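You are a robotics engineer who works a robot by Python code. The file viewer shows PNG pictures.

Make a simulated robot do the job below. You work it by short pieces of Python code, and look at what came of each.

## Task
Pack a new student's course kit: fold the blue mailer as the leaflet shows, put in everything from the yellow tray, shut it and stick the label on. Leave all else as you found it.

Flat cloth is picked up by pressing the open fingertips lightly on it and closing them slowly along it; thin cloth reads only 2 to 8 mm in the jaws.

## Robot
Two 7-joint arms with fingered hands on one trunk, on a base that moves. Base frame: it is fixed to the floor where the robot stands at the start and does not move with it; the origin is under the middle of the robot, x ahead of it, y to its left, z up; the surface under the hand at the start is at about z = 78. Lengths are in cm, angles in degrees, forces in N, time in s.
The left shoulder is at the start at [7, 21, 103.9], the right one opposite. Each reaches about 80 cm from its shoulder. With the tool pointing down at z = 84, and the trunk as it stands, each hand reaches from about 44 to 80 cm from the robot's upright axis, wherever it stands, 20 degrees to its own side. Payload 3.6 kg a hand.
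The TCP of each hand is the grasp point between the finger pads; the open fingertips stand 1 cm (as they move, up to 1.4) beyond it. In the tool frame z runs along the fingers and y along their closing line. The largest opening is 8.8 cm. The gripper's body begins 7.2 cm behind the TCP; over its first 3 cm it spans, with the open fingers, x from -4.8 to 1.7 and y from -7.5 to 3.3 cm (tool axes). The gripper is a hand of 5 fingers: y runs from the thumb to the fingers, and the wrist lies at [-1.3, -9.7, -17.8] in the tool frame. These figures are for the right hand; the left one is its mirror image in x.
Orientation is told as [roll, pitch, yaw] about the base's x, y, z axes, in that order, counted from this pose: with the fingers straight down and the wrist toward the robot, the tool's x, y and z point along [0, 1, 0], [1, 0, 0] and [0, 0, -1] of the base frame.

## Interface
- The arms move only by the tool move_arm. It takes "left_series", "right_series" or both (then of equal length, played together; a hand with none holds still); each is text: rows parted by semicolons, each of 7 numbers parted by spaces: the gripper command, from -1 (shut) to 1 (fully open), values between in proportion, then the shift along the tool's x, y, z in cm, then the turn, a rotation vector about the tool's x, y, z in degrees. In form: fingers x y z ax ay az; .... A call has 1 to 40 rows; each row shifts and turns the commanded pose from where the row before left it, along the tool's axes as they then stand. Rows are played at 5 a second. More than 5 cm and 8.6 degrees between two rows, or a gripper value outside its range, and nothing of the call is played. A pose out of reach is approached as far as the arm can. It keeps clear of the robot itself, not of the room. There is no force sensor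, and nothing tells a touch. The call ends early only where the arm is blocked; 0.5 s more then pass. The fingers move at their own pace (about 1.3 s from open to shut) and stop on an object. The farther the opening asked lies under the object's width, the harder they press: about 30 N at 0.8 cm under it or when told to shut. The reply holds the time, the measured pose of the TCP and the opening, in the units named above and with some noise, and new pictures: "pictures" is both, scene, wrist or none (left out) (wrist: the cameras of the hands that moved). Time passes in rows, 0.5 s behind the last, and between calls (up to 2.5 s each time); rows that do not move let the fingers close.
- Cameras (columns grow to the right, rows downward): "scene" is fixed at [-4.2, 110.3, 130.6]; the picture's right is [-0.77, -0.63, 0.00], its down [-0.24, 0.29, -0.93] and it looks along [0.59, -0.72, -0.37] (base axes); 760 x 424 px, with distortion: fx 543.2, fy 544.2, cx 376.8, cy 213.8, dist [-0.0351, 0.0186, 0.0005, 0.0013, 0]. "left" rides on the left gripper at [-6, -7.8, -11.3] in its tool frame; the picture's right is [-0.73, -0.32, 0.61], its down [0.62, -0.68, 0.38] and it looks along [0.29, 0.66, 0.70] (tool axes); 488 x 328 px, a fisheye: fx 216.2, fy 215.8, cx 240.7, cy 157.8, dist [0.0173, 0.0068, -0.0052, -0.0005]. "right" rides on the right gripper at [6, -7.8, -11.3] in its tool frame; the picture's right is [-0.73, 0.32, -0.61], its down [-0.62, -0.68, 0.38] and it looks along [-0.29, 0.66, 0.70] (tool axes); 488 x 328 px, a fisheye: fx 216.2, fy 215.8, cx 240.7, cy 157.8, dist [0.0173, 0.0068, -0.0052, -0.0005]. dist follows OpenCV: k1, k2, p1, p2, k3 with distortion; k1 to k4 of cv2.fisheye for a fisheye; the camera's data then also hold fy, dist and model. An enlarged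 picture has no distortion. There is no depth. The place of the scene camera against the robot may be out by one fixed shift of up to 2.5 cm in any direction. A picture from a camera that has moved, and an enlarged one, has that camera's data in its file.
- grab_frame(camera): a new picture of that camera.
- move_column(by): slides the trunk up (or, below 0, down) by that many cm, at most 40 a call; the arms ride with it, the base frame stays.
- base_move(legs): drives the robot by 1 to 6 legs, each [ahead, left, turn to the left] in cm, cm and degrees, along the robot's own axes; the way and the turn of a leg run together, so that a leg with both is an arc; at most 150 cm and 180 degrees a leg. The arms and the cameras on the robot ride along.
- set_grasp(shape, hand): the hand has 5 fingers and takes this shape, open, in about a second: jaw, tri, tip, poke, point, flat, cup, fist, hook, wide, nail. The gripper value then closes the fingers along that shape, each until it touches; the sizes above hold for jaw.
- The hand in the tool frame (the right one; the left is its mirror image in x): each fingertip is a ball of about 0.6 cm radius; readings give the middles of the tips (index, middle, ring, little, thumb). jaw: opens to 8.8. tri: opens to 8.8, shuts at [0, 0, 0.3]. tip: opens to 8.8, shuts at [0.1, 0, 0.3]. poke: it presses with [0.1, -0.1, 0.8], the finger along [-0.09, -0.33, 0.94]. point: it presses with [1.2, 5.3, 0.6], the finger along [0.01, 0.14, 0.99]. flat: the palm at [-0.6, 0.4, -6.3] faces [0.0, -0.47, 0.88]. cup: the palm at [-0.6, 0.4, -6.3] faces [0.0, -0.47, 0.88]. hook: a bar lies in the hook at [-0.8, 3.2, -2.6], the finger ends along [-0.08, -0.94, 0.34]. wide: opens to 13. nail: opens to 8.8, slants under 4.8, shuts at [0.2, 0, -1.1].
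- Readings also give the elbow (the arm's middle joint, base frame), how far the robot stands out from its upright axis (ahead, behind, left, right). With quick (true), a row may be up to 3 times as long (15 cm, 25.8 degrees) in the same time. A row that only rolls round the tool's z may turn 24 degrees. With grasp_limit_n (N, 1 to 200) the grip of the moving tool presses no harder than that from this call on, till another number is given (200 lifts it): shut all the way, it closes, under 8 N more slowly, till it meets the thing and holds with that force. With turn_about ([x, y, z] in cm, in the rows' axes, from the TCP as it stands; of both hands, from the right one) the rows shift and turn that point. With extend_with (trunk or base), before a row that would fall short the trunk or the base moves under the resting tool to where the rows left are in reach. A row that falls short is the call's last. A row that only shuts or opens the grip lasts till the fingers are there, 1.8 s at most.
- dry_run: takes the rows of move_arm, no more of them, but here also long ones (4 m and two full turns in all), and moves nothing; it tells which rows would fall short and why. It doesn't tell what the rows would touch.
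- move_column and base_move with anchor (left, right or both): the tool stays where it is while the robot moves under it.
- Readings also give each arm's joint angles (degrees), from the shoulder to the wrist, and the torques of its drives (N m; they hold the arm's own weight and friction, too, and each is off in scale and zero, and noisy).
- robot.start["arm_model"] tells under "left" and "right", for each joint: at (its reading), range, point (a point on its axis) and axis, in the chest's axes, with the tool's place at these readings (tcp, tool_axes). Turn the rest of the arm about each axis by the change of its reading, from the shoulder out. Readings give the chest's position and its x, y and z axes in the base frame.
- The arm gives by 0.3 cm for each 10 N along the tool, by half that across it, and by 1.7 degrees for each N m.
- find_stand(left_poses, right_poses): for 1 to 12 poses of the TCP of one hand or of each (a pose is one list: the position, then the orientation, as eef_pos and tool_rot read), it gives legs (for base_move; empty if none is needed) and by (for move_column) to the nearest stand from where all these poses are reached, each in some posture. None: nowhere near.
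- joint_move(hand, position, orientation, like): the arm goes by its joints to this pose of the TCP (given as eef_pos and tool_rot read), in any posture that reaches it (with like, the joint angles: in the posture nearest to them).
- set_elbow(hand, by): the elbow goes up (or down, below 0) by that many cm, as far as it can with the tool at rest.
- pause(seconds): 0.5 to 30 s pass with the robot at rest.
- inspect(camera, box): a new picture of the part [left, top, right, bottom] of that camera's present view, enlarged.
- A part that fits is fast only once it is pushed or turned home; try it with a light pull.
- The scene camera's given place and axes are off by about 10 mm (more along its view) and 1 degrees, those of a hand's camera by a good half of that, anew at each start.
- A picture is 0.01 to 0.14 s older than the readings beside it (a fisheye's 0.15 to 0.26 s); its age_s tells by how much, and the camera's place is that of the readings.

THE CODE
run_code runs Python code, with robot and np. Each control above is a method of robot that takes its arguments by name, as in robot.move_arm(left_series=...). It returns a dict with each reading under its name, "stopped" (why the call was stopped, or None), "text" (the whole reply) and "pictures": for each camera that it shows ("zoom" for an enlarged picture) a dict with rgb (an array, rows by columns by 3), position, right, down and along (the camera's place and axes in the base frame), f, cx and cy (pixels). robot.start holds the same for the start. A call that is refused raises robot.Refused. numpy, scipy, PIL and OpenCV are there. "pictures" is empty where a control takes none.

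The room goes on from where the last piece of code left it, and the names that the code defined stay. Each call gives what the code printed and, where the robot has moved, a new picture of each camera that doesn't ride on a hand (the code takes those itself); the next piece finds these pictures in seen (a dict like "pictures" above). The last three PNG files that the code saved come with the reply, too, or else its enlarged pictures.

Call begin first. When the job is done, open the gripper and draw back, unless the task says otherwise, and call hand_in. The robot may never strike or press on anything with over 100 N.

Request:
begin()

```text
The code runs in /workdir/runs/start0.
time_s: 0.0
left_eef_pos: [33.96, 45.55, 95.1]
left_tool_rot: [-0.1, 0.1, 0.0]
left_gripper_width: 8.78
left_shape: jaw
left_fingertips: [[-0.48, 4.9, 0.25], [0.81, 5.02, 0.32], [2.32, 5.07, -0.05], [3.51, 4.76, -1.6], [0.05, -5.01, 0.03]]
left_joint angles: [-62.6, 66.3, 90.4, 126.5, 88.1, -80.9, 12.9]
left_joint torques: [1.78, 4.73, 5.32, -0.58, -0.07, 0.5, -0.03]
left_elbow: [-1.43, 50.25, 99.53]
right_eef_pos: [54.52, 3.75, 100.48]
right_tool_rot: [0.0, 0.1, 0.0]
right_gripper_width: 8.79
right_shape: jaw
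right_fingertips: [[0.52, 4.8, 0.16], [-0.87, 5.04, 0.36], [-2.35, 4.98, 0.01], [-3.62, 4.73, -1.58], [0.03, -5.01, 0.08]]
right_joint angles: [116.3, 13.3, -96.7, 89.6, -100.5, 80.8, -102.2]
right_joint torques: [12.37, 1.4, 6.46, -2.29, -0.47, -0.12, 0.06]
right_elbow: [34.53, -25.25, 117.35]
trunk travel left (down, up): [-57.5, 36.5]
robot x, y, heading: [-0.16, -0.08, -0.0]
stands out: [61.0, 26.7, 56.0, 31.2]
chest position: [0.22, 0.14, 103.87]
chest axes: [[1.0, 0.0, -0.0019], [0.0, 1.0, -0.0017], [0.0019, 0.0017, 1.0]]
at 0 s; pictures: scene
```

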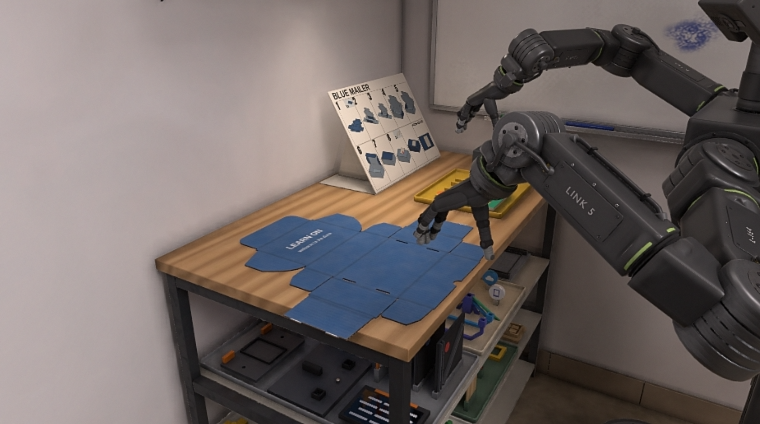

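```python
from PIL import Image
import cv2, json
def save(p,name):
    Image.fromarray(p['rgb']).save(name)
r=robot.inspect(camera='scene',box=[315,65,455,200]); print(r['text']); save(r['pictures']['zoom'],'a.png')
r=robot.grab_frame(camera='left'); save(r['pictures']['left'],'b.png'); print(r['text'])
r=robot.grab_frame(camera='right'); save(r['pictures']['right'],'c.png')
print({k:v for k,v in r['pictures']['right'].items() if k!='rgb'})
print(robot.start['arm_model'])
print(robot.start.keys())
```

```text
3.11 times; it has an f, cx and cy of its own
taken
{'position': array([ 46.86,   9.65, 111.87]), 'right': array([ 0.3231, -0.7253,  0.6079]), 'down': array([-0.6814, -0.624 , -0.3825]), 'along': array([ 0.6567, -0.2907, -0.6959]), 'f': 216.2, 'cx': 240.7, 'cy': 157.8, 'fy': 215.8, 'dist': array([ 0.0173,  0.0068, -0.0052, -0.0005]), 'model': 'fisheye', 'age_s': 0.192}
{'left': {'at': [-62.56, 66.29, 90.37, 126.49, 88.1, -80.92, 12.91], 'range': [[-66.0, 170.0], [-23.0, 147.0], [-147.0, 147.0], [2.0, 144.0], [-164.0, 164.0], [-81.0, 81.0], [-172.0, 172.0]], 'point': [[6.8, 14.06, 0.05], [6.8, 20.86, 0.06], [3.52, 29.29, -1.64], [-1.78, 50.12, -4.35], [6.82, 50.89, 0.21], [23.89, 46.5, 9.23], [27.21, 46.5, 4.84]], 'axis': [[0.0, -1.0, -0.0017], [0.4626, 0.0015, -0.8866], [0.3565, -0.9159, 0.1845], [0.4678, 0.004, -0.8838], [-0.8622, 0.2219, -0.4553], [-0.1786, -0.9744, -0.1366], [-0.6041, -0.001, 0.7969]], 'slides': [False, False, False, False, False, False, False], 'tcp': [33.63, 45.26, -8.53], 'tool_axes': [[0.0005, 1.0, 0.0016], [1.0, -0.0005, 0.0029], [0.0029, 0.0016, -1.0]]}, 'right': {'at': [116.31, 13.26, -96.72, 89.61, -100.5, 80.83, -102.17], 'range': [[-66.0, 170.0], [-23.0, 147.0], [-147.0, 147.0], [2.0, 144.0], [-164.0, 164.0], [-81.0, 81.0], [-172.0, 172.0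]], 'point': [[6.8, -14.41, 0.0], [6.8, -21.2, -0.01], [14.82, -23.32, 3.98], [34.29, -25.44, 13.26], [39.26, -17.14, 14.53], [44.45, 1.97, 14.56], [47.77, 1.98, 10.17]], 'axis': [[0.0, -1.0, -0.0017], [0.445, 0.0015, -0.8955], [0.8717, -0.2301, 0.4327], [-0.4179, 0.1123, 0.9015], [0.262, 0.9651, 0.0012], [-0.7792, 0.2123, -0.5897], [0.6039, 0.0022, -0.7971]], 'slides': [False, False, False, False, False, False, False], 'tcp': [54.18, 3.28, -3.2], 'tool_axes': [[-0.0002, 1.0, 0.0026], [1.0, 0.0002, 0.0026], [0.0026, 0.0026, -1.0]]}}
dict_keys(['stopped', 'text', 'time_s', 'left_eef_pos', 'left_tool_rot', 'left_gripper_width', 'left_shape', 'left_fingertips', 'left_joint angles', 'left_joint torques', 'left_elbow', 'right_eef_pos', 'right_tool_rot', 'right_gripper_width', 'right_shape', 'right_fingertips', 'right_joint angles', 'right_joint torques', 'right_elbow', 'trunk travel left (down, up)', 'robot x, y, heading', 'stands out', 'chest position', 'chest axes', 'pictures', 'arm_model'])
at 0 s; pictures: a.png, b.png, c.png
```

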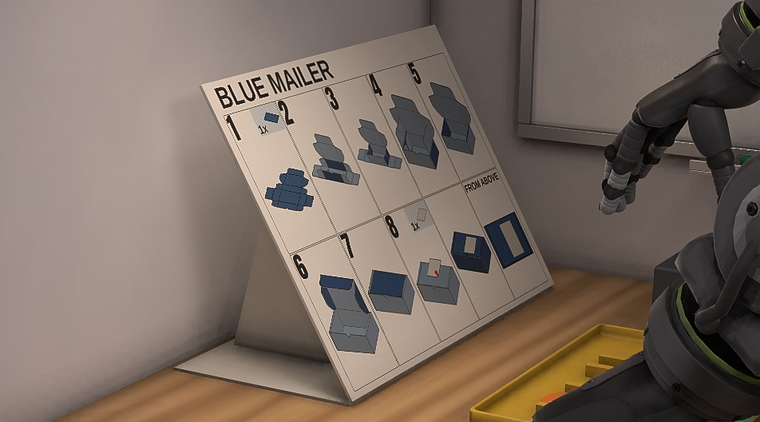

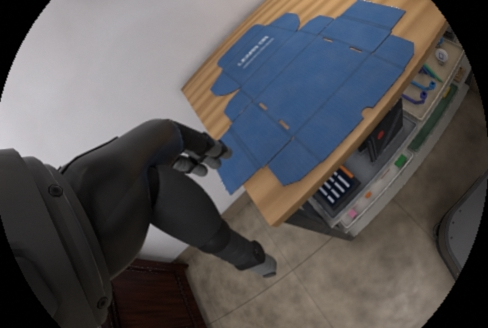

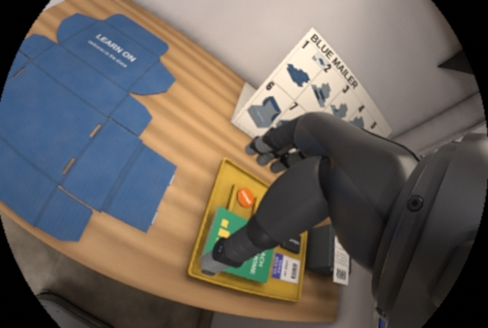

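```python
r=robot.inspect(camera='scene',box=[335,85,425,140]); save(r['pictures']['zoom'],'a.png')
r=robot.inspect(camera='scene',box=[352,125,442,185]); save(r['pictures']['zoom'],'b.png')
r=robot.inspect(camera='scene',box=[225,190,505,350]); save(r['pictures']['zoom'],'c.png')
```

```text
at 0 s; pictures: a.png, b.png, c.png
```

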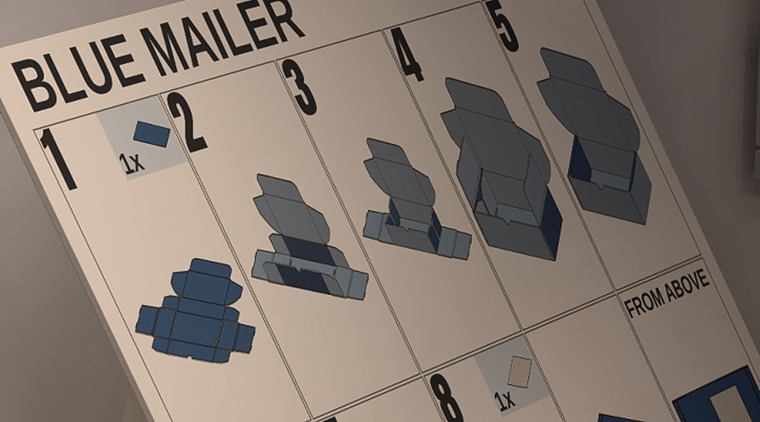

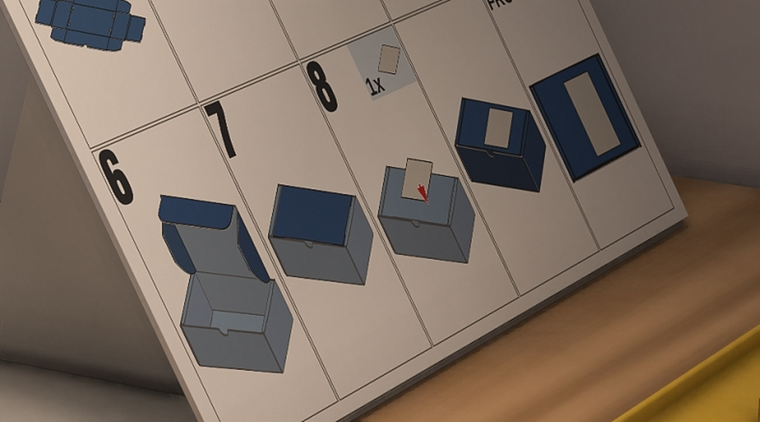

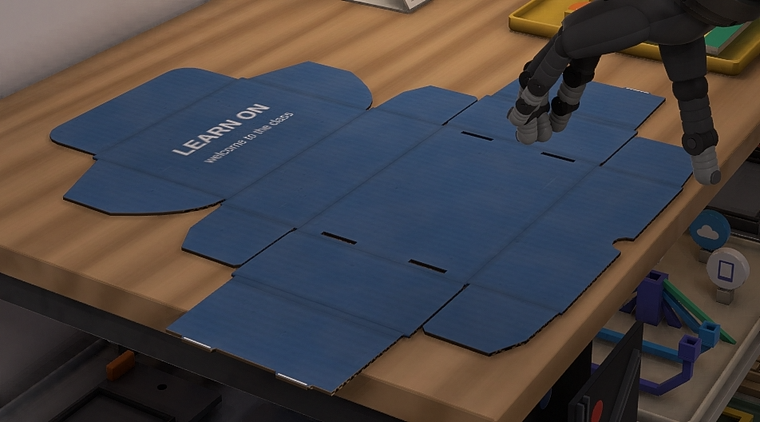

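```python
from scipy.spatial.transform import Rotation as Rot, Slerp
np.set_printoptions(precision=2,suppress=True,linewidth=150)
R0=np.array([[0,1,0],[1,0,0],[0,0,-1.]]).T
def rpy2R(a): return Rot.from_euler('xyz',a,degrees=True).as_matrix()@R0
def R2rpy(R): return Rot.from_matrix(R@R0.T).as_euler('xyz',degrees=True)
def Kof(p): return np.array([[p['f'],0,p['cx']],[0,p.get('fy',p['f']),p['cy']],[0,0,1.]])
def Cof(p):
    M=np.array([p['right'],p['down'],p['along']],float)
    u,s,vt=np.linalg.svd(M); return u@vt
def ray(p,uv):
    uv=np.array(uv,float).reshape(-1,1,2); K=Kof(p)
    if p.get('model')=='fisheye': n=cv2.fisheye.undistortPoints(uv,K,np.array(p['dist'],float))
    elif p.get('dist') is not None: n=cv2.undistortPoints(uv,K,np.array(p['dist'],float))
    else: n=cv2.undistortPoints(uv,K,None)
    n=n.reshape(-1,2); d=np.c_[n,np.ones(len(n))]@Cof(p)
    return d/np.linalg.norm(d,axis=1)[:,None]
def onz(p,uv,z):
    d=ray(p,uv); o=np.array(p['position'],float)
    return o+d*((z-o[2])/d[:,2])[:,None]
def proj(p,X):
    X=np.array(X,float).reshape(-1,3); c=(X-np.array(p['position']))@Cof(p).T; K=Kof(p)
    if p.get('model')=='fisheye':
        r=np.hypot(c[:,0],c[:,1]); th=np.arctan2(r,c[:,2]); k=p['dist']
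        td=th*(1+k[0]*th**2+k[1]*th**4+k[2]*th**6+k[3]*th**8); s=td/np.maximum(r,1e-9)
        return np.c_[K[0,0]*c[:,0]*s+K[0,2],K[1,1]*c[:,1]*s+K[1,2]]
    d=np.array(p['dist'],float) if p.get('dist') is not None else np.zeros(5)
    return cv2.projectPoints(c,np.zeros(3),np.zeros(3),K,d)[0].reshape(-1,2)
def tri(obs):
    A=np.zeros((3,3));b=np.zeros(3)
    for p,uv in obs:
        d=ray(p,uv)[0]; M=np.eye(3)-np.outer(d,d); A+=M; b+=M@np.array(p['position'])
    X=np.linalg.solve(A,b)
    res=[np.linalg.norm(np.cross(ray(p,uv)[0],X-np.array(p['position']))) for p,uv in obs]
    return X,np.array(res)
def zoom(cam,box,name=None):
    p=robot.inspect(camera=cam,box=[int(v) for v in box])['pictures']['zoom']
    if name: save(p,name)
    return p
def grab(cam,name=None):
    p=robot.grab_frame(camera=cam)['pictures'][cam]
    if name: save(p,name)
    return p
z1=zoom('right',[220,20,400,150],'a.png')
z2=zoom('right',[170,140,380,315],'b.png')
z3=zoom('right',[0,0,220,250],'c.png')
print({k:v for k,v in z3.items() if k!='rgb'}, z3['rgb'].shape)
sc=grab('scene');print({k:v for k,v in sc.items() if k!='rgb'})
```

```text
{'position': array([ 46.86,   9.65, 111.87]), 'right': array([ 0.32, -0.73,  0.61]), 'down': array([-0.68, -0.62, -0.38]), 'along': array([ 0.66, -0.29, -0.7 ]), 'f': 113.8, 'cx': 243.8, 'cy': 243.8, 'age_s': 0.192} (488, 488, 3)
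{'position': array([ -4.2, 110.3, 130.6]), 'right': array([-0.77, -0.63,  0.  ]), 'down': array([-0.24,  0.29, -0.93]), 'along': array([ 0.59, -0.72, -0.37]), 'f': 543.2, 'cx': 376.8, 'cy': 213.8, 'fy': 544.2, 'dist': array([-0.04,  0.02,  0.  ,  0.  ,  0.  ]), 'model': 'radial', 'age_s': 0.051}
at 0 s; pictures: a.png, b.png, c.png
```

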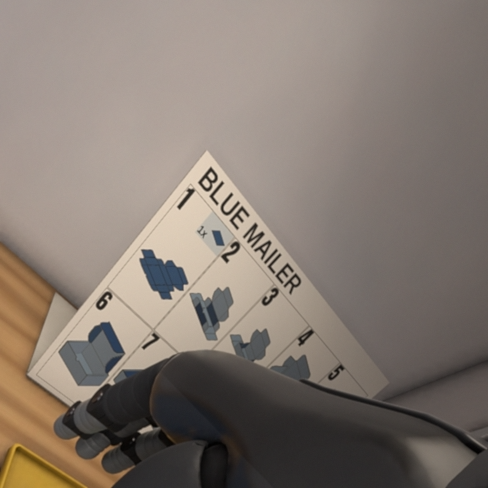

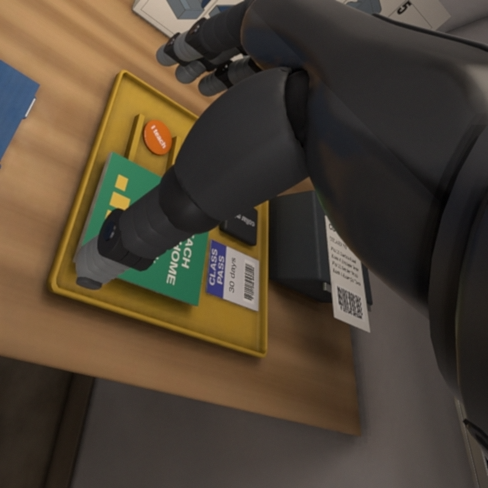

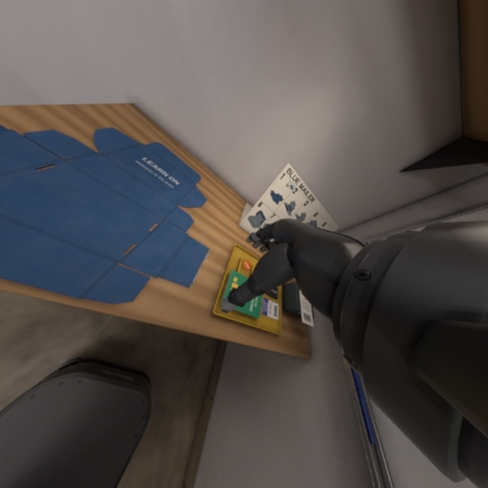

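```python
from PIL import ImageDraw
def ortho(p,z,xr,yr,s=10,grid=5,name=None):
    # image: up = +x, left = +y
    xs=np.arange(xr[1],xr[0],-1/s); ys=np.arange(yr[1],yr[0],-1/s)
    X,Y=np.meshgrid(xs,ys,indexing='ij')
    P=np.c_[X.ravel(),Y.ravel(),np.full(X.size,z)]
    uv=proj(p,P).astype(np.float32)
    c=(P-np.array(p['position']))@np.array(p['along'])
    if p.get('model')!='fisheye': uv[c<=0]=-10
    im=cv2.remap(p['rgb'],uv[:,0].reshape(X.shape),uv[:,1].reshape(X.shape),cv2.INTER_CUBIC)
    I=Image.fromarray(im); d=ImageDraw.Draw(I,'RGBA')
    if grid:
        for x in np.arange(np.ceil(xr[0]/grid)*grid,xr[1],grid):
            v=(xr[1]-x)*s; d.line([(0,v),(im.shape[1],v)],fill=(255,255,255,60)); d.text((2,v-10),f'{x:g}',fill=(255,255,0,255))
        for y in np.arange(np.ceil(yr[0]/grid)*grid,yr[1],grid):
            u=(yr[1]-y)*s; d.line([(u,0),(u,im.shape[0])],fill=(255,255,255,60)); d.text((u+2,2),f'{y:g}',fill=(255,255,0,255))
    if name: I.save(name)
    return I
zs=zoom('scene',[140,140,580,380])
ortho(zs,78,(35,105),(-35,70),9,name='a.png')
pl=grab('left');pr=grab('right')
ortho(pl,78,(35,105),(-35,70),9,name='b.png')
ortho(pr,78,(35,105),(-35,70),9,name='c.png')
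```

```text
at 0 s; pictures: a.png, b.png, c.png
```

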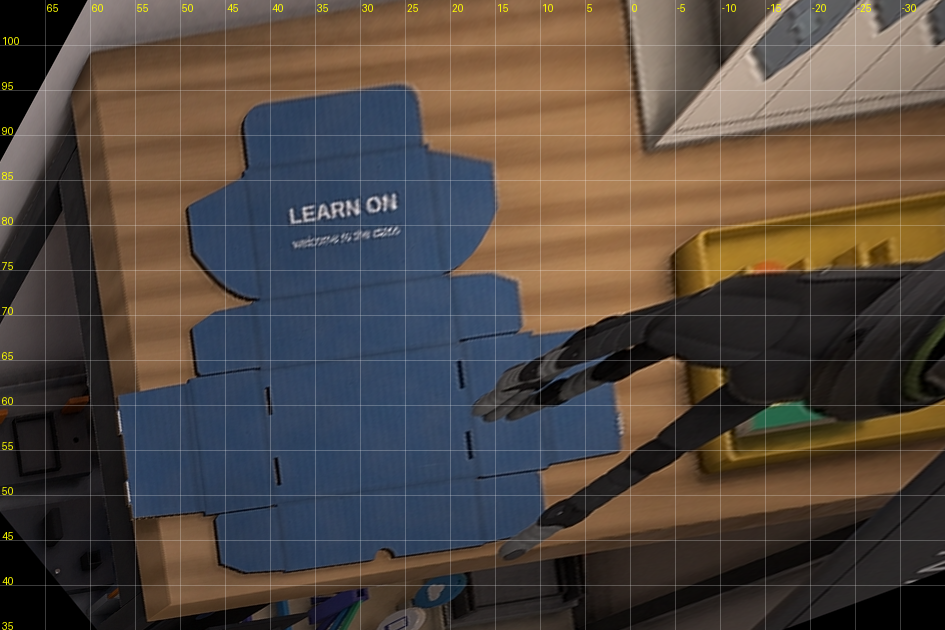

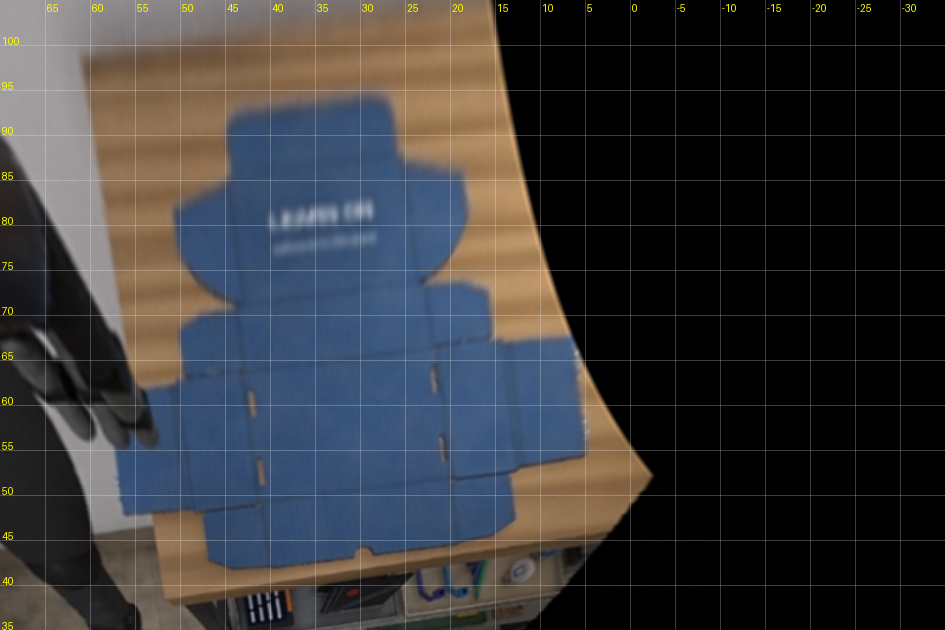

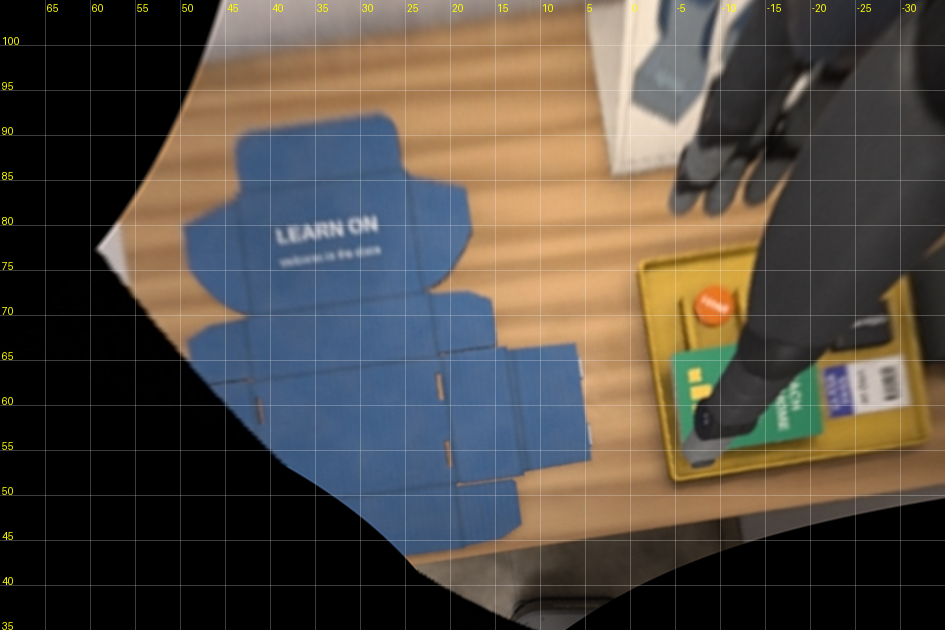

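```python
import time
zoom('scene',[275,275,405,345],'a.png')
zoom('scene',[230,205,360,280],'b.png')
zoom('scene',[370,255,500,330],'c.png')
```

```text
at 0 s; pictures: a.png, b.png, c.png
```

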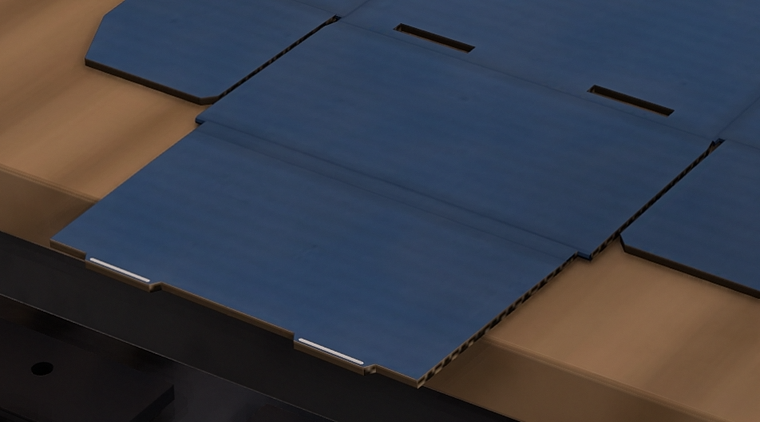

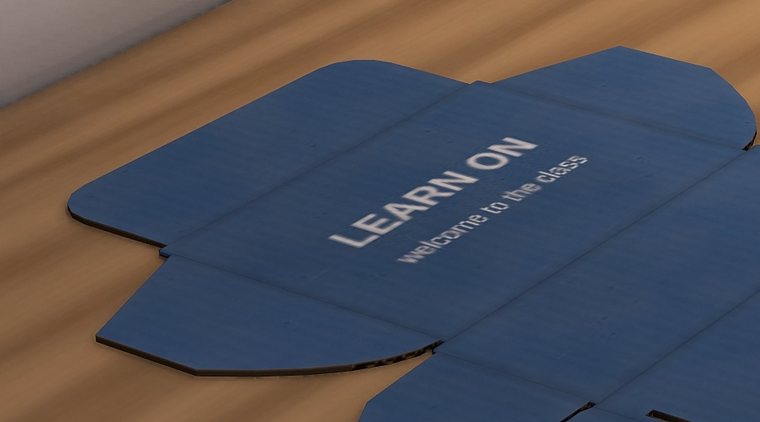

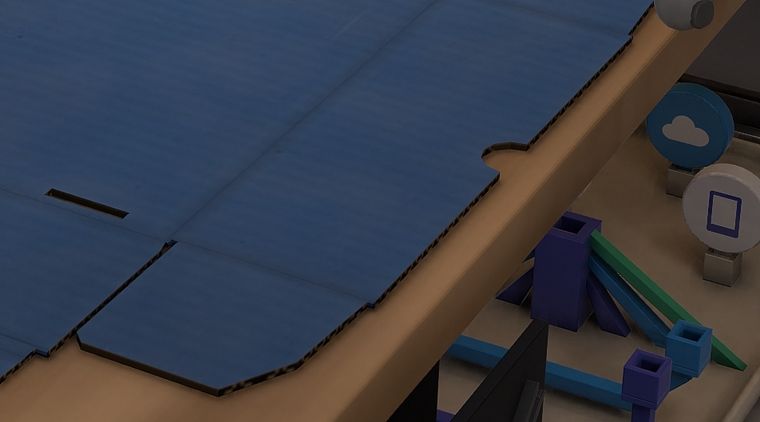

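```python
S={'last':robot.start}
CMD={}
GR={'left':1.0,'right':1.0}
def meas(h,r=None):
    r=r or S['last']; return np.array(r[h+'_eef_pos'],float),rpy2R(r[h+'_tool_rot'])
def sync(h=None):
    for k in ([h] if h else ['left','right']): CMD[k]=meas(k)
sync()
def rep(r=None,hs=('left','right')):
    r=r or S['last']
    for h in hs:
        p,R=meas(h,r); e=p-CMD[h][0]; ea=Rot.from_matrix(R@CMD[h][1].T).as_rotvec(degrees=True)
        print(h[0].upper(),p,np.array(r[h+'_tool_rot']),'w',r[h+'_gripper_width'],'err',e,ea.round(1),'q',np.round(r[h+'_joint angles']).astype(int))
    if r.get('stopped'): print('STOPPED',r['stopped'])
def interp(a,b,n):
    rv=Rot.from_matrix(a[1].T@b[1]).as_rotvec()
    return [(a[0]+(b[0]-a[0])*t,a[1]@Rot.from_rotvec(rv*t).as_matrix()) for t in np.arange(1,n+1)/n]
def nsteps(a,b,v=3,w=7):
    ang=np.degrees(np.linalg.norm(Rot.from_matrix(a[1].T@b[1]).as_rotvec()))
    return max(1,int(np.ceil(max(np.linalg.norm(b[0]-a[0])/v,ang/w)-1e-6)))
def mkrows(start,poses,grips):
    rows=[];p,R=start
    for (q,Q),g in zip(poses,grips):
        d=R.T@(q-p); w=Rot.from_matrix(R.T@Q).as_rotvec(degrees=True)
        rows.append(' '.join(f'{x:.4f}' for x in [g,*d,*w])); p,R=q,Q
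    return ';'.join(rows)
def play(L=None,Rr=None,gl=None,gr=None,quiet=False,**kw):
    tr={};gs={}
    for h,t,g in (('left',L,gl),('right',Rr,gr)):
        if t is not None:
            tr[h]=list(t); g=GR[h] if g is None else g
            gs[h]=list(g) if np.ndim(g) else [g]*len(t)
    n=max(len(t) for t in tr.values())
    for h in tr:
        tr[h]+= [tr[h][-1]]*(n-len(tr[h])); gs[h]+=[gs[h][-1]]*(n-len(gs[h]))
    for i in range(0,n,40):
        a={h+'_series':mkrows(CMD[h],tr[h][i:i+40],gs[h][i:i+40]) for h in tr}
        r=robot.move_arm(**a,**kw); S['last']=r
        for h in tr: CMD[h]=tr[h][min(i+40,n)-1]; GR[h]=gs[h][min(i+40,n)-1]
        if r['stopped']:
            rep(r,tuple(tr)); print(r['text'][:600])
            for h in tr: sync(h)
            raise RuntimeError('stopped')
    if not quiet: rep(r,tuple(tr))
    return r
def path(h,wps,v=3,w=7,start=None):
    cur=start or CMD[h]; out=[]
    for p,R in wps:
        t=(cur[0] if p is None else np.array(p,float), cur[1] if R is None else (np.array(R) if np.ndim(R)==2 else rpy2R(R)))
        out+=interp(cur,t,nsteps(cur,t,v,w)); cur=t
    return out
def go(h,p=None,R=None,g=None,v=3,w=7,**kw):
    return gos(h,[(p,R)],g,v,w,**kw)
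def gos(h,wps,g=None,v=3,w=7,**kw):
    t=path(h,wps,v,w)
    return play(L=t,gl=g,**kw) if h=='left' else play(Rr=t,gr=g,**kw)
def grip(h,g,**kw): return go(h,g=g,**kw)
def shape(h,s):
    r=robot.set_grasp(shape=s,hand=h); S['last']=r; GR[h]=1.0; return r
def wait(t=0.5):
    S['last']=robot.pause(seconds=t); return S['last']
# kinematics
AM=robot.start['arm_model']
def fk(h,q,chest=None):
    m=AM[h]; R=np.eye(3); t=np.zeros(3); pts=[];axs=[]
    for i in range(7):
        a=np.array(m['axis'][i]);a=a/np.linalg.norm(a); p=np.array(m['point'][i])
        pts.append(R@p+t); axs.append(R@a)
        Ri=Rot.from_rotvec(a*np.radians(q[i]-m['at'][i])).as_matrix()
        t=R@(p-Ri@p)+t; R=R@Ri
    P=R@np.array(m['tcp'])+t; T=R@np.array(m['tool_axes']).T
    cp,cA=chest if chest is not None else (np.array(S['last']['chest position']),np.array(S['last']['chest axes']).T)
    return cA@P+cp,cA@T,np.array(pts)@cA.T+cp,np.array(axs)@cA.T
print(fk('right',robot.start['right_joint angles'])[:3])
r=go('right',[56,-18,104],[0,0,0])
print(r['text'])
pr=grab('right','a.png')
```

```text
(array([ 54.41,   3.4 , 100.58]), array([[-0.,  1.,  0.],
       [ 1.,  0.,  0.],
       [ 0.,  0., -1.]]), array([[  7.02, -14.27, 103.88],
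       [  7.02, -21.06, 103.88],
       [ 15.05, -23.18, 107.86],
       [ 34.53, -25.3 , 117.1 ],
       [ 39.51, -17.  , 118.35],
       [ 44.71,   2.11, 118.36],
       [ 48.03,   2.11, 113.96]]))
R [ 55.97 -18.23 104.15] [-0.1  0.1  0. ] w 8.79 err [-0.03 -0.23  0.15] [-0.1  0.1  0. ] q [ 132   44 -112  100  -90   70 -125]
time_s: 2.9
left_eef_pos: [33.97, 45.56, 95.12]
left_tool_rot: [-0.1, 0.1, 0.0]
left_gripper_width: 8.78
left_shape: jaw
left_fingertips: [[-0.48, 4.9, 0.25], [0.81, 5.02, 0.32], [2.32, 5.07, -0.05], [3.51, 4.76, -1.6], [0.05, -5.01, 0.03]]
left_joint angles: [-62.6, 66.4, 90.3, 126.2, 88.2, -80.9, 12.7]
left_joint torques: [1.64, 4.76, 5.34, -0.68, -0.1, 0.5, -0.06]
left_elbow: [-1.43, 50.25, 99.53]
right_eef_pos: [55.97, -18.23, 104.15]
right_tool_rot: [-0.1, 0.1, 0.0]
right_gripper_width: 8.79
right_shape: jaw
right_fingertips: [[0.52, 4.8, 0.16], [-0.87, 5.04, 0.36], [-2.35, 4.98, 0.01], [-3.62, 4.73, -1.58], [0.03, -5.01, 0.08]]
right_joint angles: [131.5, 44.0, -112.5, 99.5, -89.9, 70.4, -125.2]
right_joint torques: [10.74, -2.71, 6.72, -2.67, -0.3, -0.26, 0.03]
right_elbow: [25.63, -40.27, 119.06]
right joints allow a turn about the tool's z of: [60.0, -30.0]
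trunk travel left (down, up): [-57.5, 36.5]
robot x, y, heading: [-0.16, -0.08, -0.0]
stands out: [62.3, 26.7, 55.9, 47.8]
chest position: [0.25, 0.03, 103.99]
chest axes: [[1.0, 0.0, -0.0016], [0.0, 1.0, -0.0008], [0.0016, 0.0008, 1.0]]
at 3 s; pictures: scene, a.png
```

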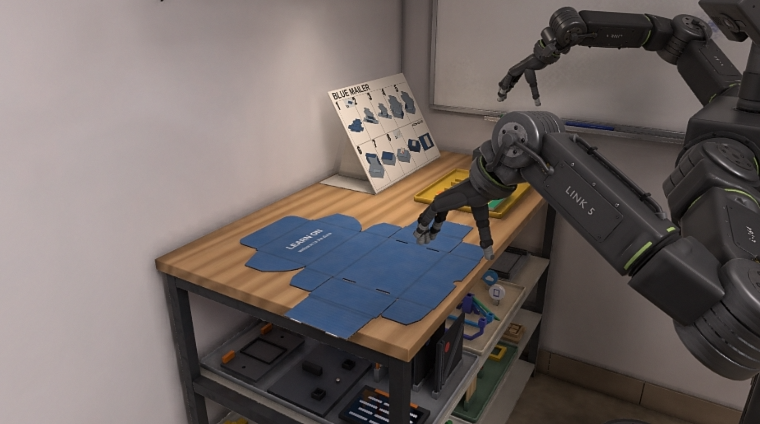

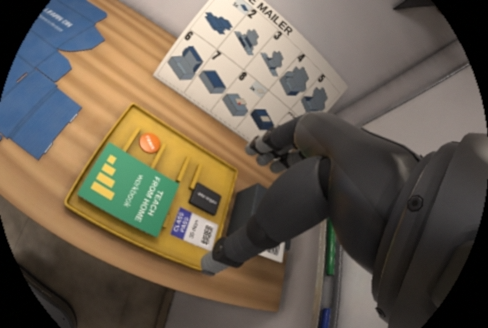

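```python
t1=zoom('right',[115,125,235,255],'a.png')
l1=zoom('right',[205,20,335,125],'b.png')
zt=zoom('scene',[410,155,540,225],'c.png')
```

```text
at 3 s; pictures: a.png, b.png, c.png
```

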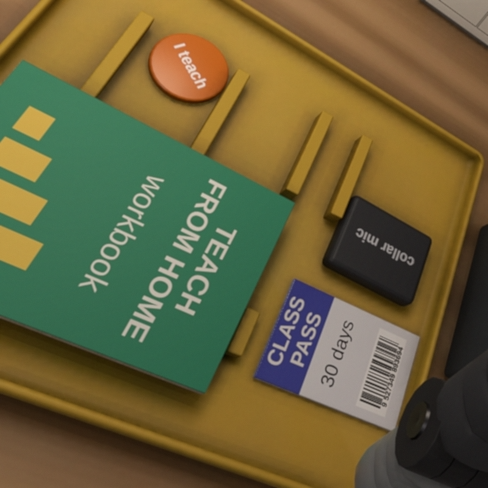

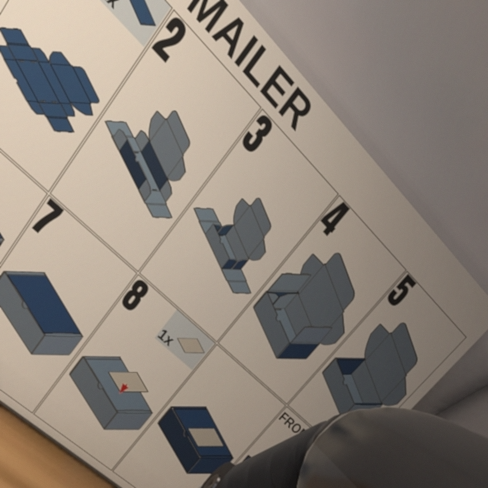

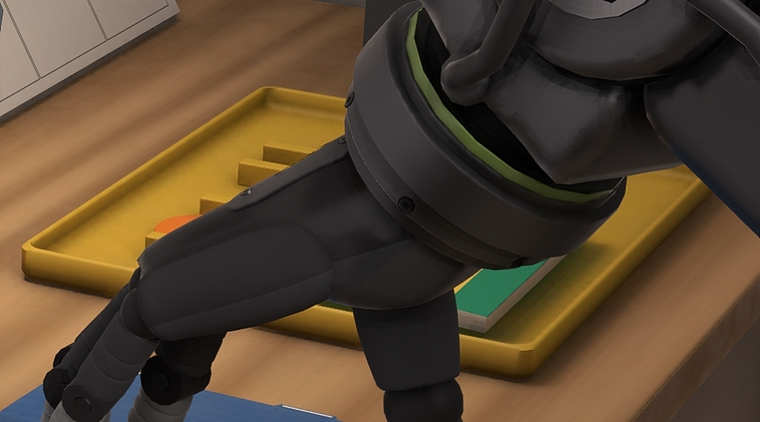

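```python
zl=zoom('scene',[315,65,455,200])
src=np.float32([[201,84],[435,25],[554,287],[351,404]])
W,H=1100,800
M=cv2.getPerspectiveTransform(src,np.float32([[0,0],[W,0],[W,H],[0,H]]))
# higher-res tiles
acc=np.zeros((H,W,3),np.uint8)
for box in ([320,65,450,138],[325,125,455,198]):
    z=zoom('scene',box)
    Hm=M@Kof(zl)@Cof(zl)@Cof(z).T@np.linalg.inv(Kof(z))
    w=cv2.warpPerspective(z['rgb'],Hm,(W,H),flags=cv2.INTER_CUBIC)
    m=cv2.warpPerspective(np.ones(z['rgb'].shape[:2],np.uint8),Hm,(W,H),flags=cv2.INTER_NEAREST)>0
    m=cv2.erode(m.astype(np.uint8),np.ones((7,7),np.uint8))>0
    acc[m]=w[m]
Image.fromarray(np.clip(acc*1.5,0,255).astype(np.uint8)).save('a.png')
```

```text
at 3 s; pictures: a.png
```

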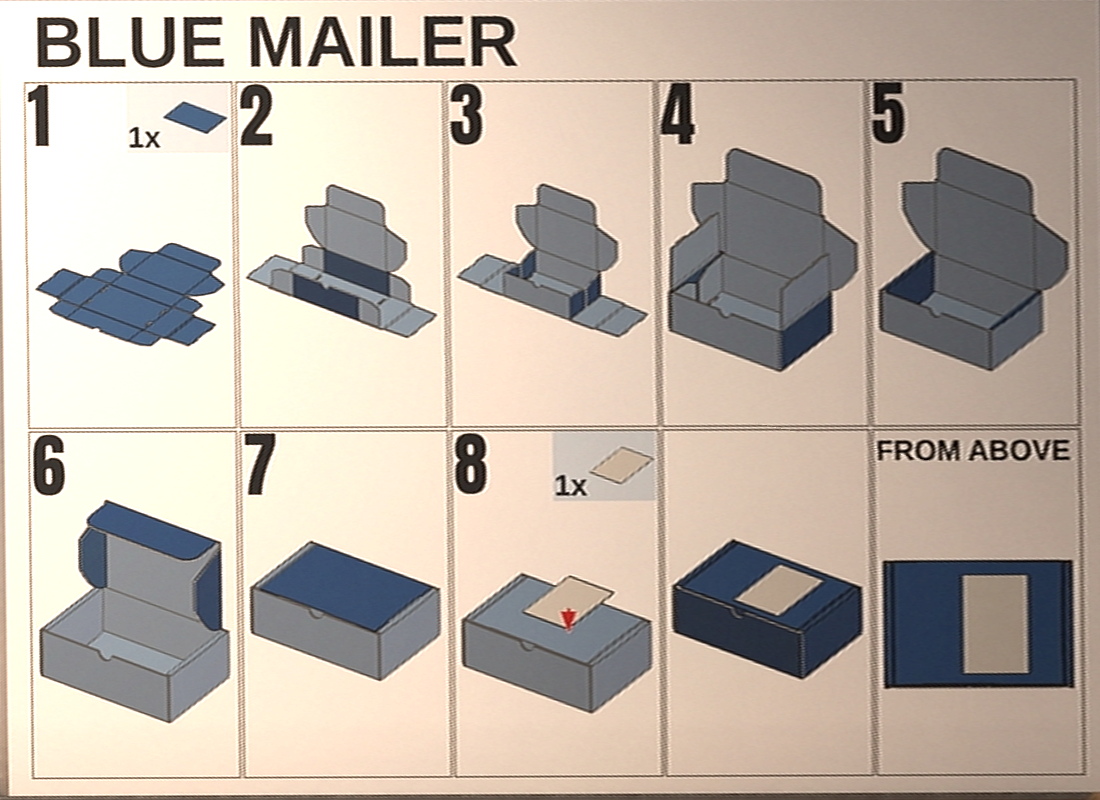

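```python
from scipy.optimize import least_squares
def _rod(a,t):
    c,s=np.cos(t),np.sin(t); K=np.array([[0,-a[2],a[1]],[a[2],0,-a[0]],[-a[1],a[0],0]]); return np.eye(3)+s*K+(1-c)*K@K
_AX={h:np.array(AM[h]['axis'])/np.linalg.norm(AM[h]['axis'],axis=1)[:,None] for h in AM}
_PT={h:np.array(AM[h]['point']) for h in AM}
def chest(): return (np.array(S['last']['chest position']),np.array(S['last']['chest axes']).T)
def fk(h,q,ch=None):
    m=AM[h]; R=np.eye(3); t=np.zeros(3); pts=[];axs=[]
    for i in range(7):
        a=_AX[h][i]; p=_PT[h][i]
        pts.append(R@p+t); axs.append(R@a)
        Ri=_rod(a,np.radians(q[i]-m['at'][i])); t=R@(p-Ri@p)+t; R=R@Ri
    P=R@np.array(m['tcp'])+t; T=R@np.array(m['tool_axes']).T
    cp,cA=ch if ch is not None else chest()
    return cA@P+cp,cA@T,np.array(pts)@cA.T+cp,np.array(axs)@cA.T
def ik(h,p,R,q0,ch=None,it=60,cent=0.02):
    rg=np.array(AM[h]['range']); q=np.clip(np.array(q0,float),rg[:,0],rg[:,1]); mid=rg.mean(1); hw=(rg[:,1]-rg[:,0])/2
    for k in range(it):
        P,T,pts,axs=fk(h,q,ch)
        e=np.r_[p-P,20*Rot.from_matrix(R@T.T).as_rotvec()]
        J=np.vstack([np.cross(axs,P-pts).T,20*axs.T])
        x=(q-mid)/hw
        g=-cent*x**7*10
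        w=np.ones(7)
        for _ in range(2):
            Jw=J*w; Ji=Jw.T@np.linalg.inv(Jw@Jw.T+1.0*np.eye(6))
            dq=w*(Ji@e)+(w*((np.eye(7)-Ji@Jw)@g) if k<it-10 else 0)
            bad=((q<=rg[:,0]+1e-6)&(dq<0))|((q>=rg[:,1]-1e-6)&(dq>0))
            if not bad.any(): break
            w[bad]=0
        dq=np.degrees(dq); dq*=min(1,15/max(np.abs(dq).max(),1e-9))
        q=np.clip(q+dq,rg[:,0],rg[:,1])
    P,T,pts,axs=fk(h,q,ch)
    err=np.linalg.norm(np.r_[p-P,20*Rot.from_matrix(R@T.T).as_rotvec()])
    return q,err,np.min(hw-np.abs(q-mid)),pts
qR=np.array(S['last']['right_joint angles'])
for zc in (104,114,124,134):
    ch=(np.array([0,0,zc]),np.eye(3))
    print('z',zc)
    for p,a in (([55,-10,80],[0,0,0]),([55,-10,80],[0,0,45]),([55,-10,80],[0,0,90]),([45,-10,80],[0,0,0]),([70,-10,80],[0,0,60]),([70,-10,80],[0,0,120]),([55,-20,80],[0,0,-45])):
        q,e,m,pts=ik('right',np.array(p,float),rpy2R(a),[80,30,-80,80,-90,60,-100],ch)
        print(p,a,q.round(),round(e,2),round(m),pts[3].round())
```

```text
z 104
[55, -10, 80] [0, 0, 0] [  99.   34. -113.  107. -127.   63.  -93.] 0.0 18 [ 33. -36. 107.]
[55, -10, 80] [0, 0, 45] [  94.   43. -107.  100. -101.   40. -161.] 0.0 11 [ 31. -40. 105.]
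[55, -10, 80] [0, 0, 90] [ 111.   25. -147.   81. -164.  -39. -110.] 4.87 0 [ 34. -33. 112.]
[45, -10, 80] [0, 0, 0] [ 107.   37. -122.  129. -132.   70.  -75.] 0.0 11 [ 32. -38. 110.]
[70, -10, 80] [0, 0, 60] [ 101.   32. -119.   72.  -97.   27. -172.] 12.98 0 [ 34. -35. 108.]
[70, -10, 80] [0, 0, 120] [  92.    7. -147.   22. -164.  -74. -123.] 9.15 0 [ 37. -23. 102.]
[55, -20, 80] [0, 0, -45] [ 112.   31. -131.  104. -113.   74.  -58.] 0.0 7 [ 33. -35. 113.]
z 114
[55, -10, 80] [0, 0, 0] [  83.   32. -111.  100. -141.   60.  -90.] 0.0 21 [ 34. -35. 110.]
[55, -10, 80] [0, 0, 45] [  89.   37. -119.   93. -110.   25. -154.] 0.0 18 [ 33. -37. 112.]
[55, -10, 80] [0, 0, 90] [  98.   22. -147.   74. -164.  -34. -116.] 3.36 0 [ 36. -31. 116.]
[45, -10, 80] [0, 0, 0] [  87.   36. -120.  122. -150.   70.  -73.] 0.0 11 [ 33. -37. 111.]
[70, -10, 80] [0, 0, 60] [  92.   24. -126.   64.  -99.   15. -172.] 11.08 0 [ 36. -32. 113.]
[70, -10, 80] [0, 0, 120] [  75.    2. -147.    2. -164.  -81. -126.] 9.99 0 [ 36. -20. 104.]
[55, -20, 80] [0, 0, -45] [  95.   30. -128.   97. -126.   73.  -53.] 0.0 8 [ 35. -34. 115.]
z 124
[55, -10, 80] [0, 0, 0] [  71.   27. -112.   86. -152.   53.  -87.] 0.0 12 [ 33. -33. 113.]
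[55, -10, 80] [0, 0, 45] [  80.   28. -127.   79. -119.   13. -146.] 0.0 20 [ 34. -34. 117.]
[55, -10, 80] [0, 0, 90] [  83.   16. -147.   57. -164.  -37. -120.] 1.98 0 [ 36. -28. 118.]
[45, -10, 80] [0, 0, 0] [  71.   33. -119.  108. -163.   65.  -72.] 0.0 1 [ 32. -36. 114.]
[70, -10, 80] [0, 0, 60] [  68.   -2. -147.    4. -164.  -47.  -80.] 6.84 0 [ 34. -19. 110.]
[70, -10, 80] [0, 0, 120] [  77.    7. -147.   26. -164.  -59. -137.] 11.84 0 [ 36. -24. 115.]
[55, -20, 80] [0, 0, -45] [  78.   26. -123.   83. -136.   69.  -53.] 0.0 12 [ 34. -33. 116.]
z 134
[55, -10, 80] [0, 0, 0] [  60.   18. -116.   64. -159.   40.  -81.] 0.0 5 [ 32. -28. 118.]
[55, -10, 80] [0, 0, 45] [  69.   15. -137.   55. -129.   -2. -129.] 0.0 10 [ 34. -27. 121.]
[55, -10, 80] [0, 0, 90] [  64.    7. -147.   27. -164.  -45. -121.] 1.73 0 [ 33. -23. 118.]
[45, -10, 80] [0, 0, 0] [  77.    7. -147.   88. -164.   50.  -36.] 5.26 0 [ 36. -24. 125.]
[70, -10, 80] [0, 0, 60] [  67.    3. -145.   26. -160.  -21.  -97.] 8.48 2 [ 34. -21. 120.]
[70, -10, 80] [0, 0, 120] [  65.   -2. -147.    5. -164.  -67. -124.] 17.51 0 [ 34. -18. 119.]
[55, -20, 80] [0, 0, -45] [  62.   18. -121.   60. -142.   59.  -54.] 0.0 22 [ 33. -28. 119.]
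at 3 s; pictures: none, as the robot has not moved
```

```python
r=robot.base_move(legs=[[0,23,7.5]]); S['last']=r; sync(); rep()
print(r['robot x, y, heading'],r['chest position'],r['stands out'])
r=robot.move_column(by=6); S['last']=r; sync(); rep()
rng=np.random.default_rng(0)
def ikall(h,p,R,n=14,ch=None):
    rg=np.array(AM[h]['range']); out=[]
    sg=1 if h=='right' else -1
    seeds=[[80,30,-80*sg,80,-90*sg,60*sg,-100*sg],[80,30,-100*sg,80,60*sg,-60*sg,80*sg],[30,40,-40*sg,80,0,-50*sg,60*sg],[0,60,-60*sg,100,-90*sg,70*sg,-20*sg]]
    for k in range(n):
        q0=seeds[k] if k<len(seeds) else rng.uniform(rg[:,0],rg[:,1])*0.8
        q,e,m,pts=ik(h,np.array(p,float),R,q0,ch)
        if e<0.1: out.append((m,q,pts[3]))
    return sorted(out,key=lambda t:-t[0])
for m,q,el in ikall('left',[48,48,100],rpy2R([0,0,-20])): print(round(m),q.round(),el.round())
```

```text
L [25.99 72.53 95.28] [0.  0.1 7.7] w 8.78 err [0. 0. 0.] [0. 0. 0.] q [-62  66  90 126  88 -81  13]
R [ 56.4   12.26 104.07] [0.1 0.1 7.5] w 8.79 err [0. 0. 0.] [0. 0. 0.] q [ 132   44 -113  100  -90   70 -125]
[-1.97, 22.96, 7.9] [-1.43, 22.97, 103.88] [62.3, 26.7, 55.8, 48.1]
L [ 26.    72.85 101.01] [-0.1  0.2  7.7] w 8.78 err [0. 0. 0.] [0. 0. 0.] q [-63  66  91 126  88 -81  13]
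R [ 56.42  12.49 110.17] [-0.1  0.   7.8] w 8.79 err [0. 0. 0.] [0. 0. 0.] q [ 132   44 -113   99  -90   70 -125]
24 [ 114.   57. -105.  112.   86.  -57.   31.] [ 17.  71. 117.]
20 [ 106.   58.  -96.  112.  -96.   61. -150.] [ 17.  71. 115.]
15 [-42. 132.  43. 112.  98. -39.  30.] [ 16.  68. 125.]
at 6 s; pictures: scene
```

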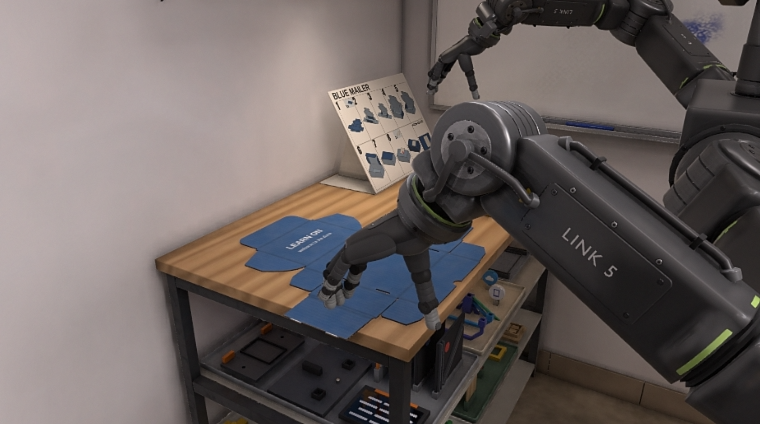

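```python
def jm(h,p,R,like=None):
    o=R2rpy(R) if np.ndim(R)==2 else np.array(R,float)
    kw={} if like is None else {'like':[float(x) for x in like]}
    r=robot.joint_move(hand=h,position=[float(x) for x in p],orientation=[float(x) for x in o],**kw); S['last']=r
    CMD[h]=(np.array(p,float),rpy2R(o)); rep(r,(h,))
    if r['stopped']: print(r['text'][:500]); sync(h)
    return r
try:
    r=jm('left',[42,56,104],[0,0,-10],[114,57,-105,112,86,-57,31])
except robot.Refused as e: print('refused',e)
```

```text
L [ 42.05  55.88 104.03] [ -0.1   0.  -10.3] w 8.78 err [ 0.05 -0.12  0.03] [-0.1  0.  -0.3] q [ 123   73 -103  119   89  -69   30]
at 12 s; pictures: scene
```

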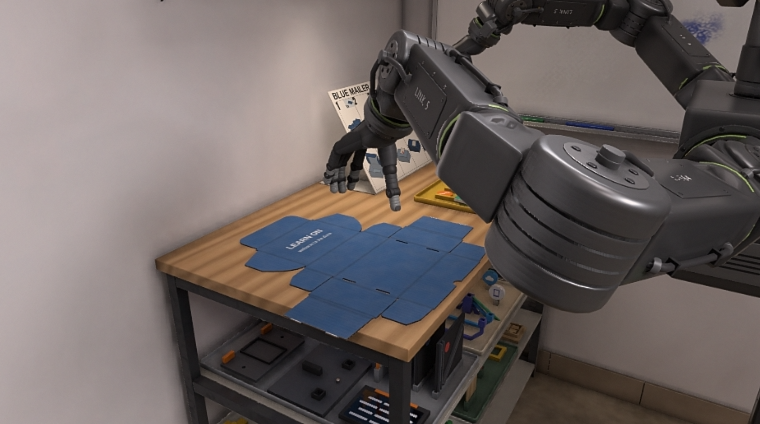

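```python
try:
    r=jm('right',[56,8,106],[0,0,25],[120,50,-110,105,88,-60,35])
except robot.Refused as e: print('refused',e)
go('left',[55,46,100],[0,0,-5])
pl=grab('left','a.png');pr=grab('right','b.png')
```

```text
R [ 55.99   7.98 105.95] [ 0.   0.1 24.9] w 8.78 err [-0.01 -0.02 -0.05] [-0.   0.1 -0.1] q [ 120   57 -104  103   90  -65   31]
L [ 54.78  46.16 100.01] [-0.1  0.  -4.9] w 8.78 err [-0.22  0.16  0.01] [-0.1  0.   0.1] q [ 112   43 -106   98   79  -60   48]
at 18 s; pictures: scene, a.png, b.png
```

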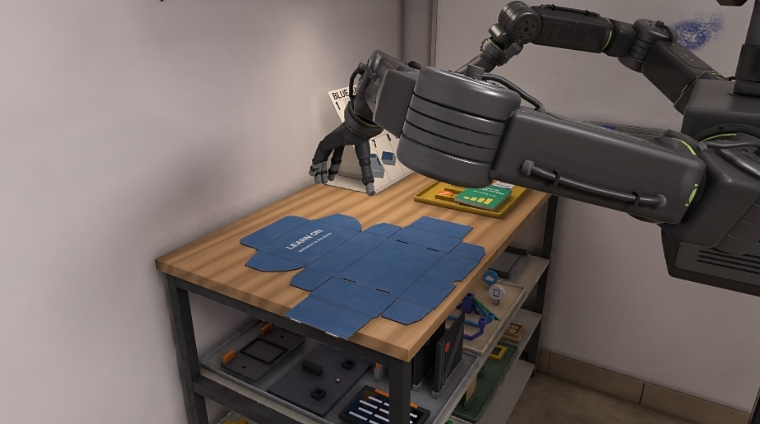

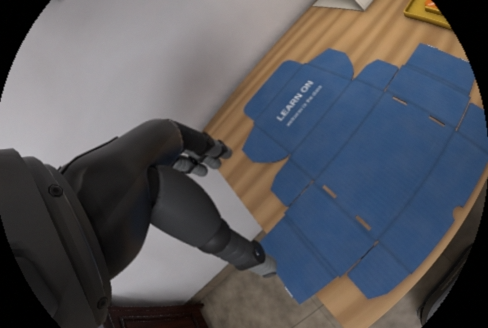

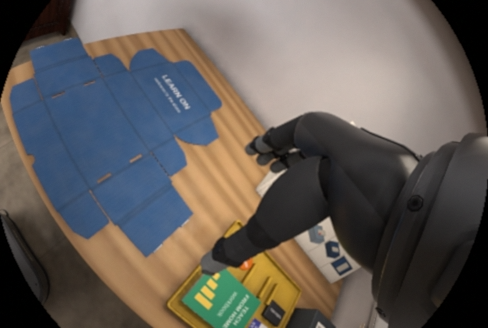

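```python
FE=np.array([[42,60],[41.3,52.7],[21.3,62.3],[20.3,54.8],[29.7,43.8],[33.5,79.5],[50,81],[18,84.5],[44,91],[27,93],[46,42],[13,46.5],[5.8,67],[4.6,54.2],[56,48],[57.5,61.3],[49.5,68],[16,72]])[:,::-1]
ZB=78.3
def tiles(cam,pts,half=26):
    raw=grab(cam); H,W=raw['rgb'].shape[:2]; uv=proj(raw,pts); out=[]
    for (u,v) in uv:
        if half*0.6<u<W-half*0.6 and half*0.6<v<H-half*0.6 and (cam=='scene' or np.hypot(u-240,v-158)<235):
            hw=half*(1 if cam!='scene' else 2.4); hh=half*(1 if cam!='scene' else 1.35)
            try: out.append(zoom(cam,[max(0,u-hw),max(0,v-hh),min(W,u+hw),min(H,v+hh)]))
            except robot.Refused as e: out.append(None)
        else: out.append(None)
    return {'cam':cam,'raw':raw,'t':out,'r':S['last']}
FP=np.c_[FE,np.full(len(FE),ZB)]
t0=time.time()
VIEWS=[]
wait(1)
VIEWS.append(tiles('left',FP)); VIEWS.append(tiles('right',FP)); VIEWS.append(tiles('scene',FP))
print(time.time()-t0)
def patch(p,c,half=3,s=25,z=None):
    return np.array(ortho(p,c[2] if z is None else z,(c[0]-half,c[0]+half-1e-6),(c[1]-half,c[1]+half-1e-6),s,grid=0))
def sheet(views,name):
    rows=[]
    for V in views:
        ps=[patch(t,FP[i],3,20) if t is not None else np.zeros((120,120,3),np.uint8) for i,t in enumerate(V['t'])]
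        rows.append(np.hstack(ps[:9])); rows.append(np.hstack(ps[9:]))
    Image.fromarray(np.vstack(rows)).save(name)
sheet(VIEWS,'a.png')
```

```text
27.907713174819946
at 19 s; pictures: scene, a.png
```

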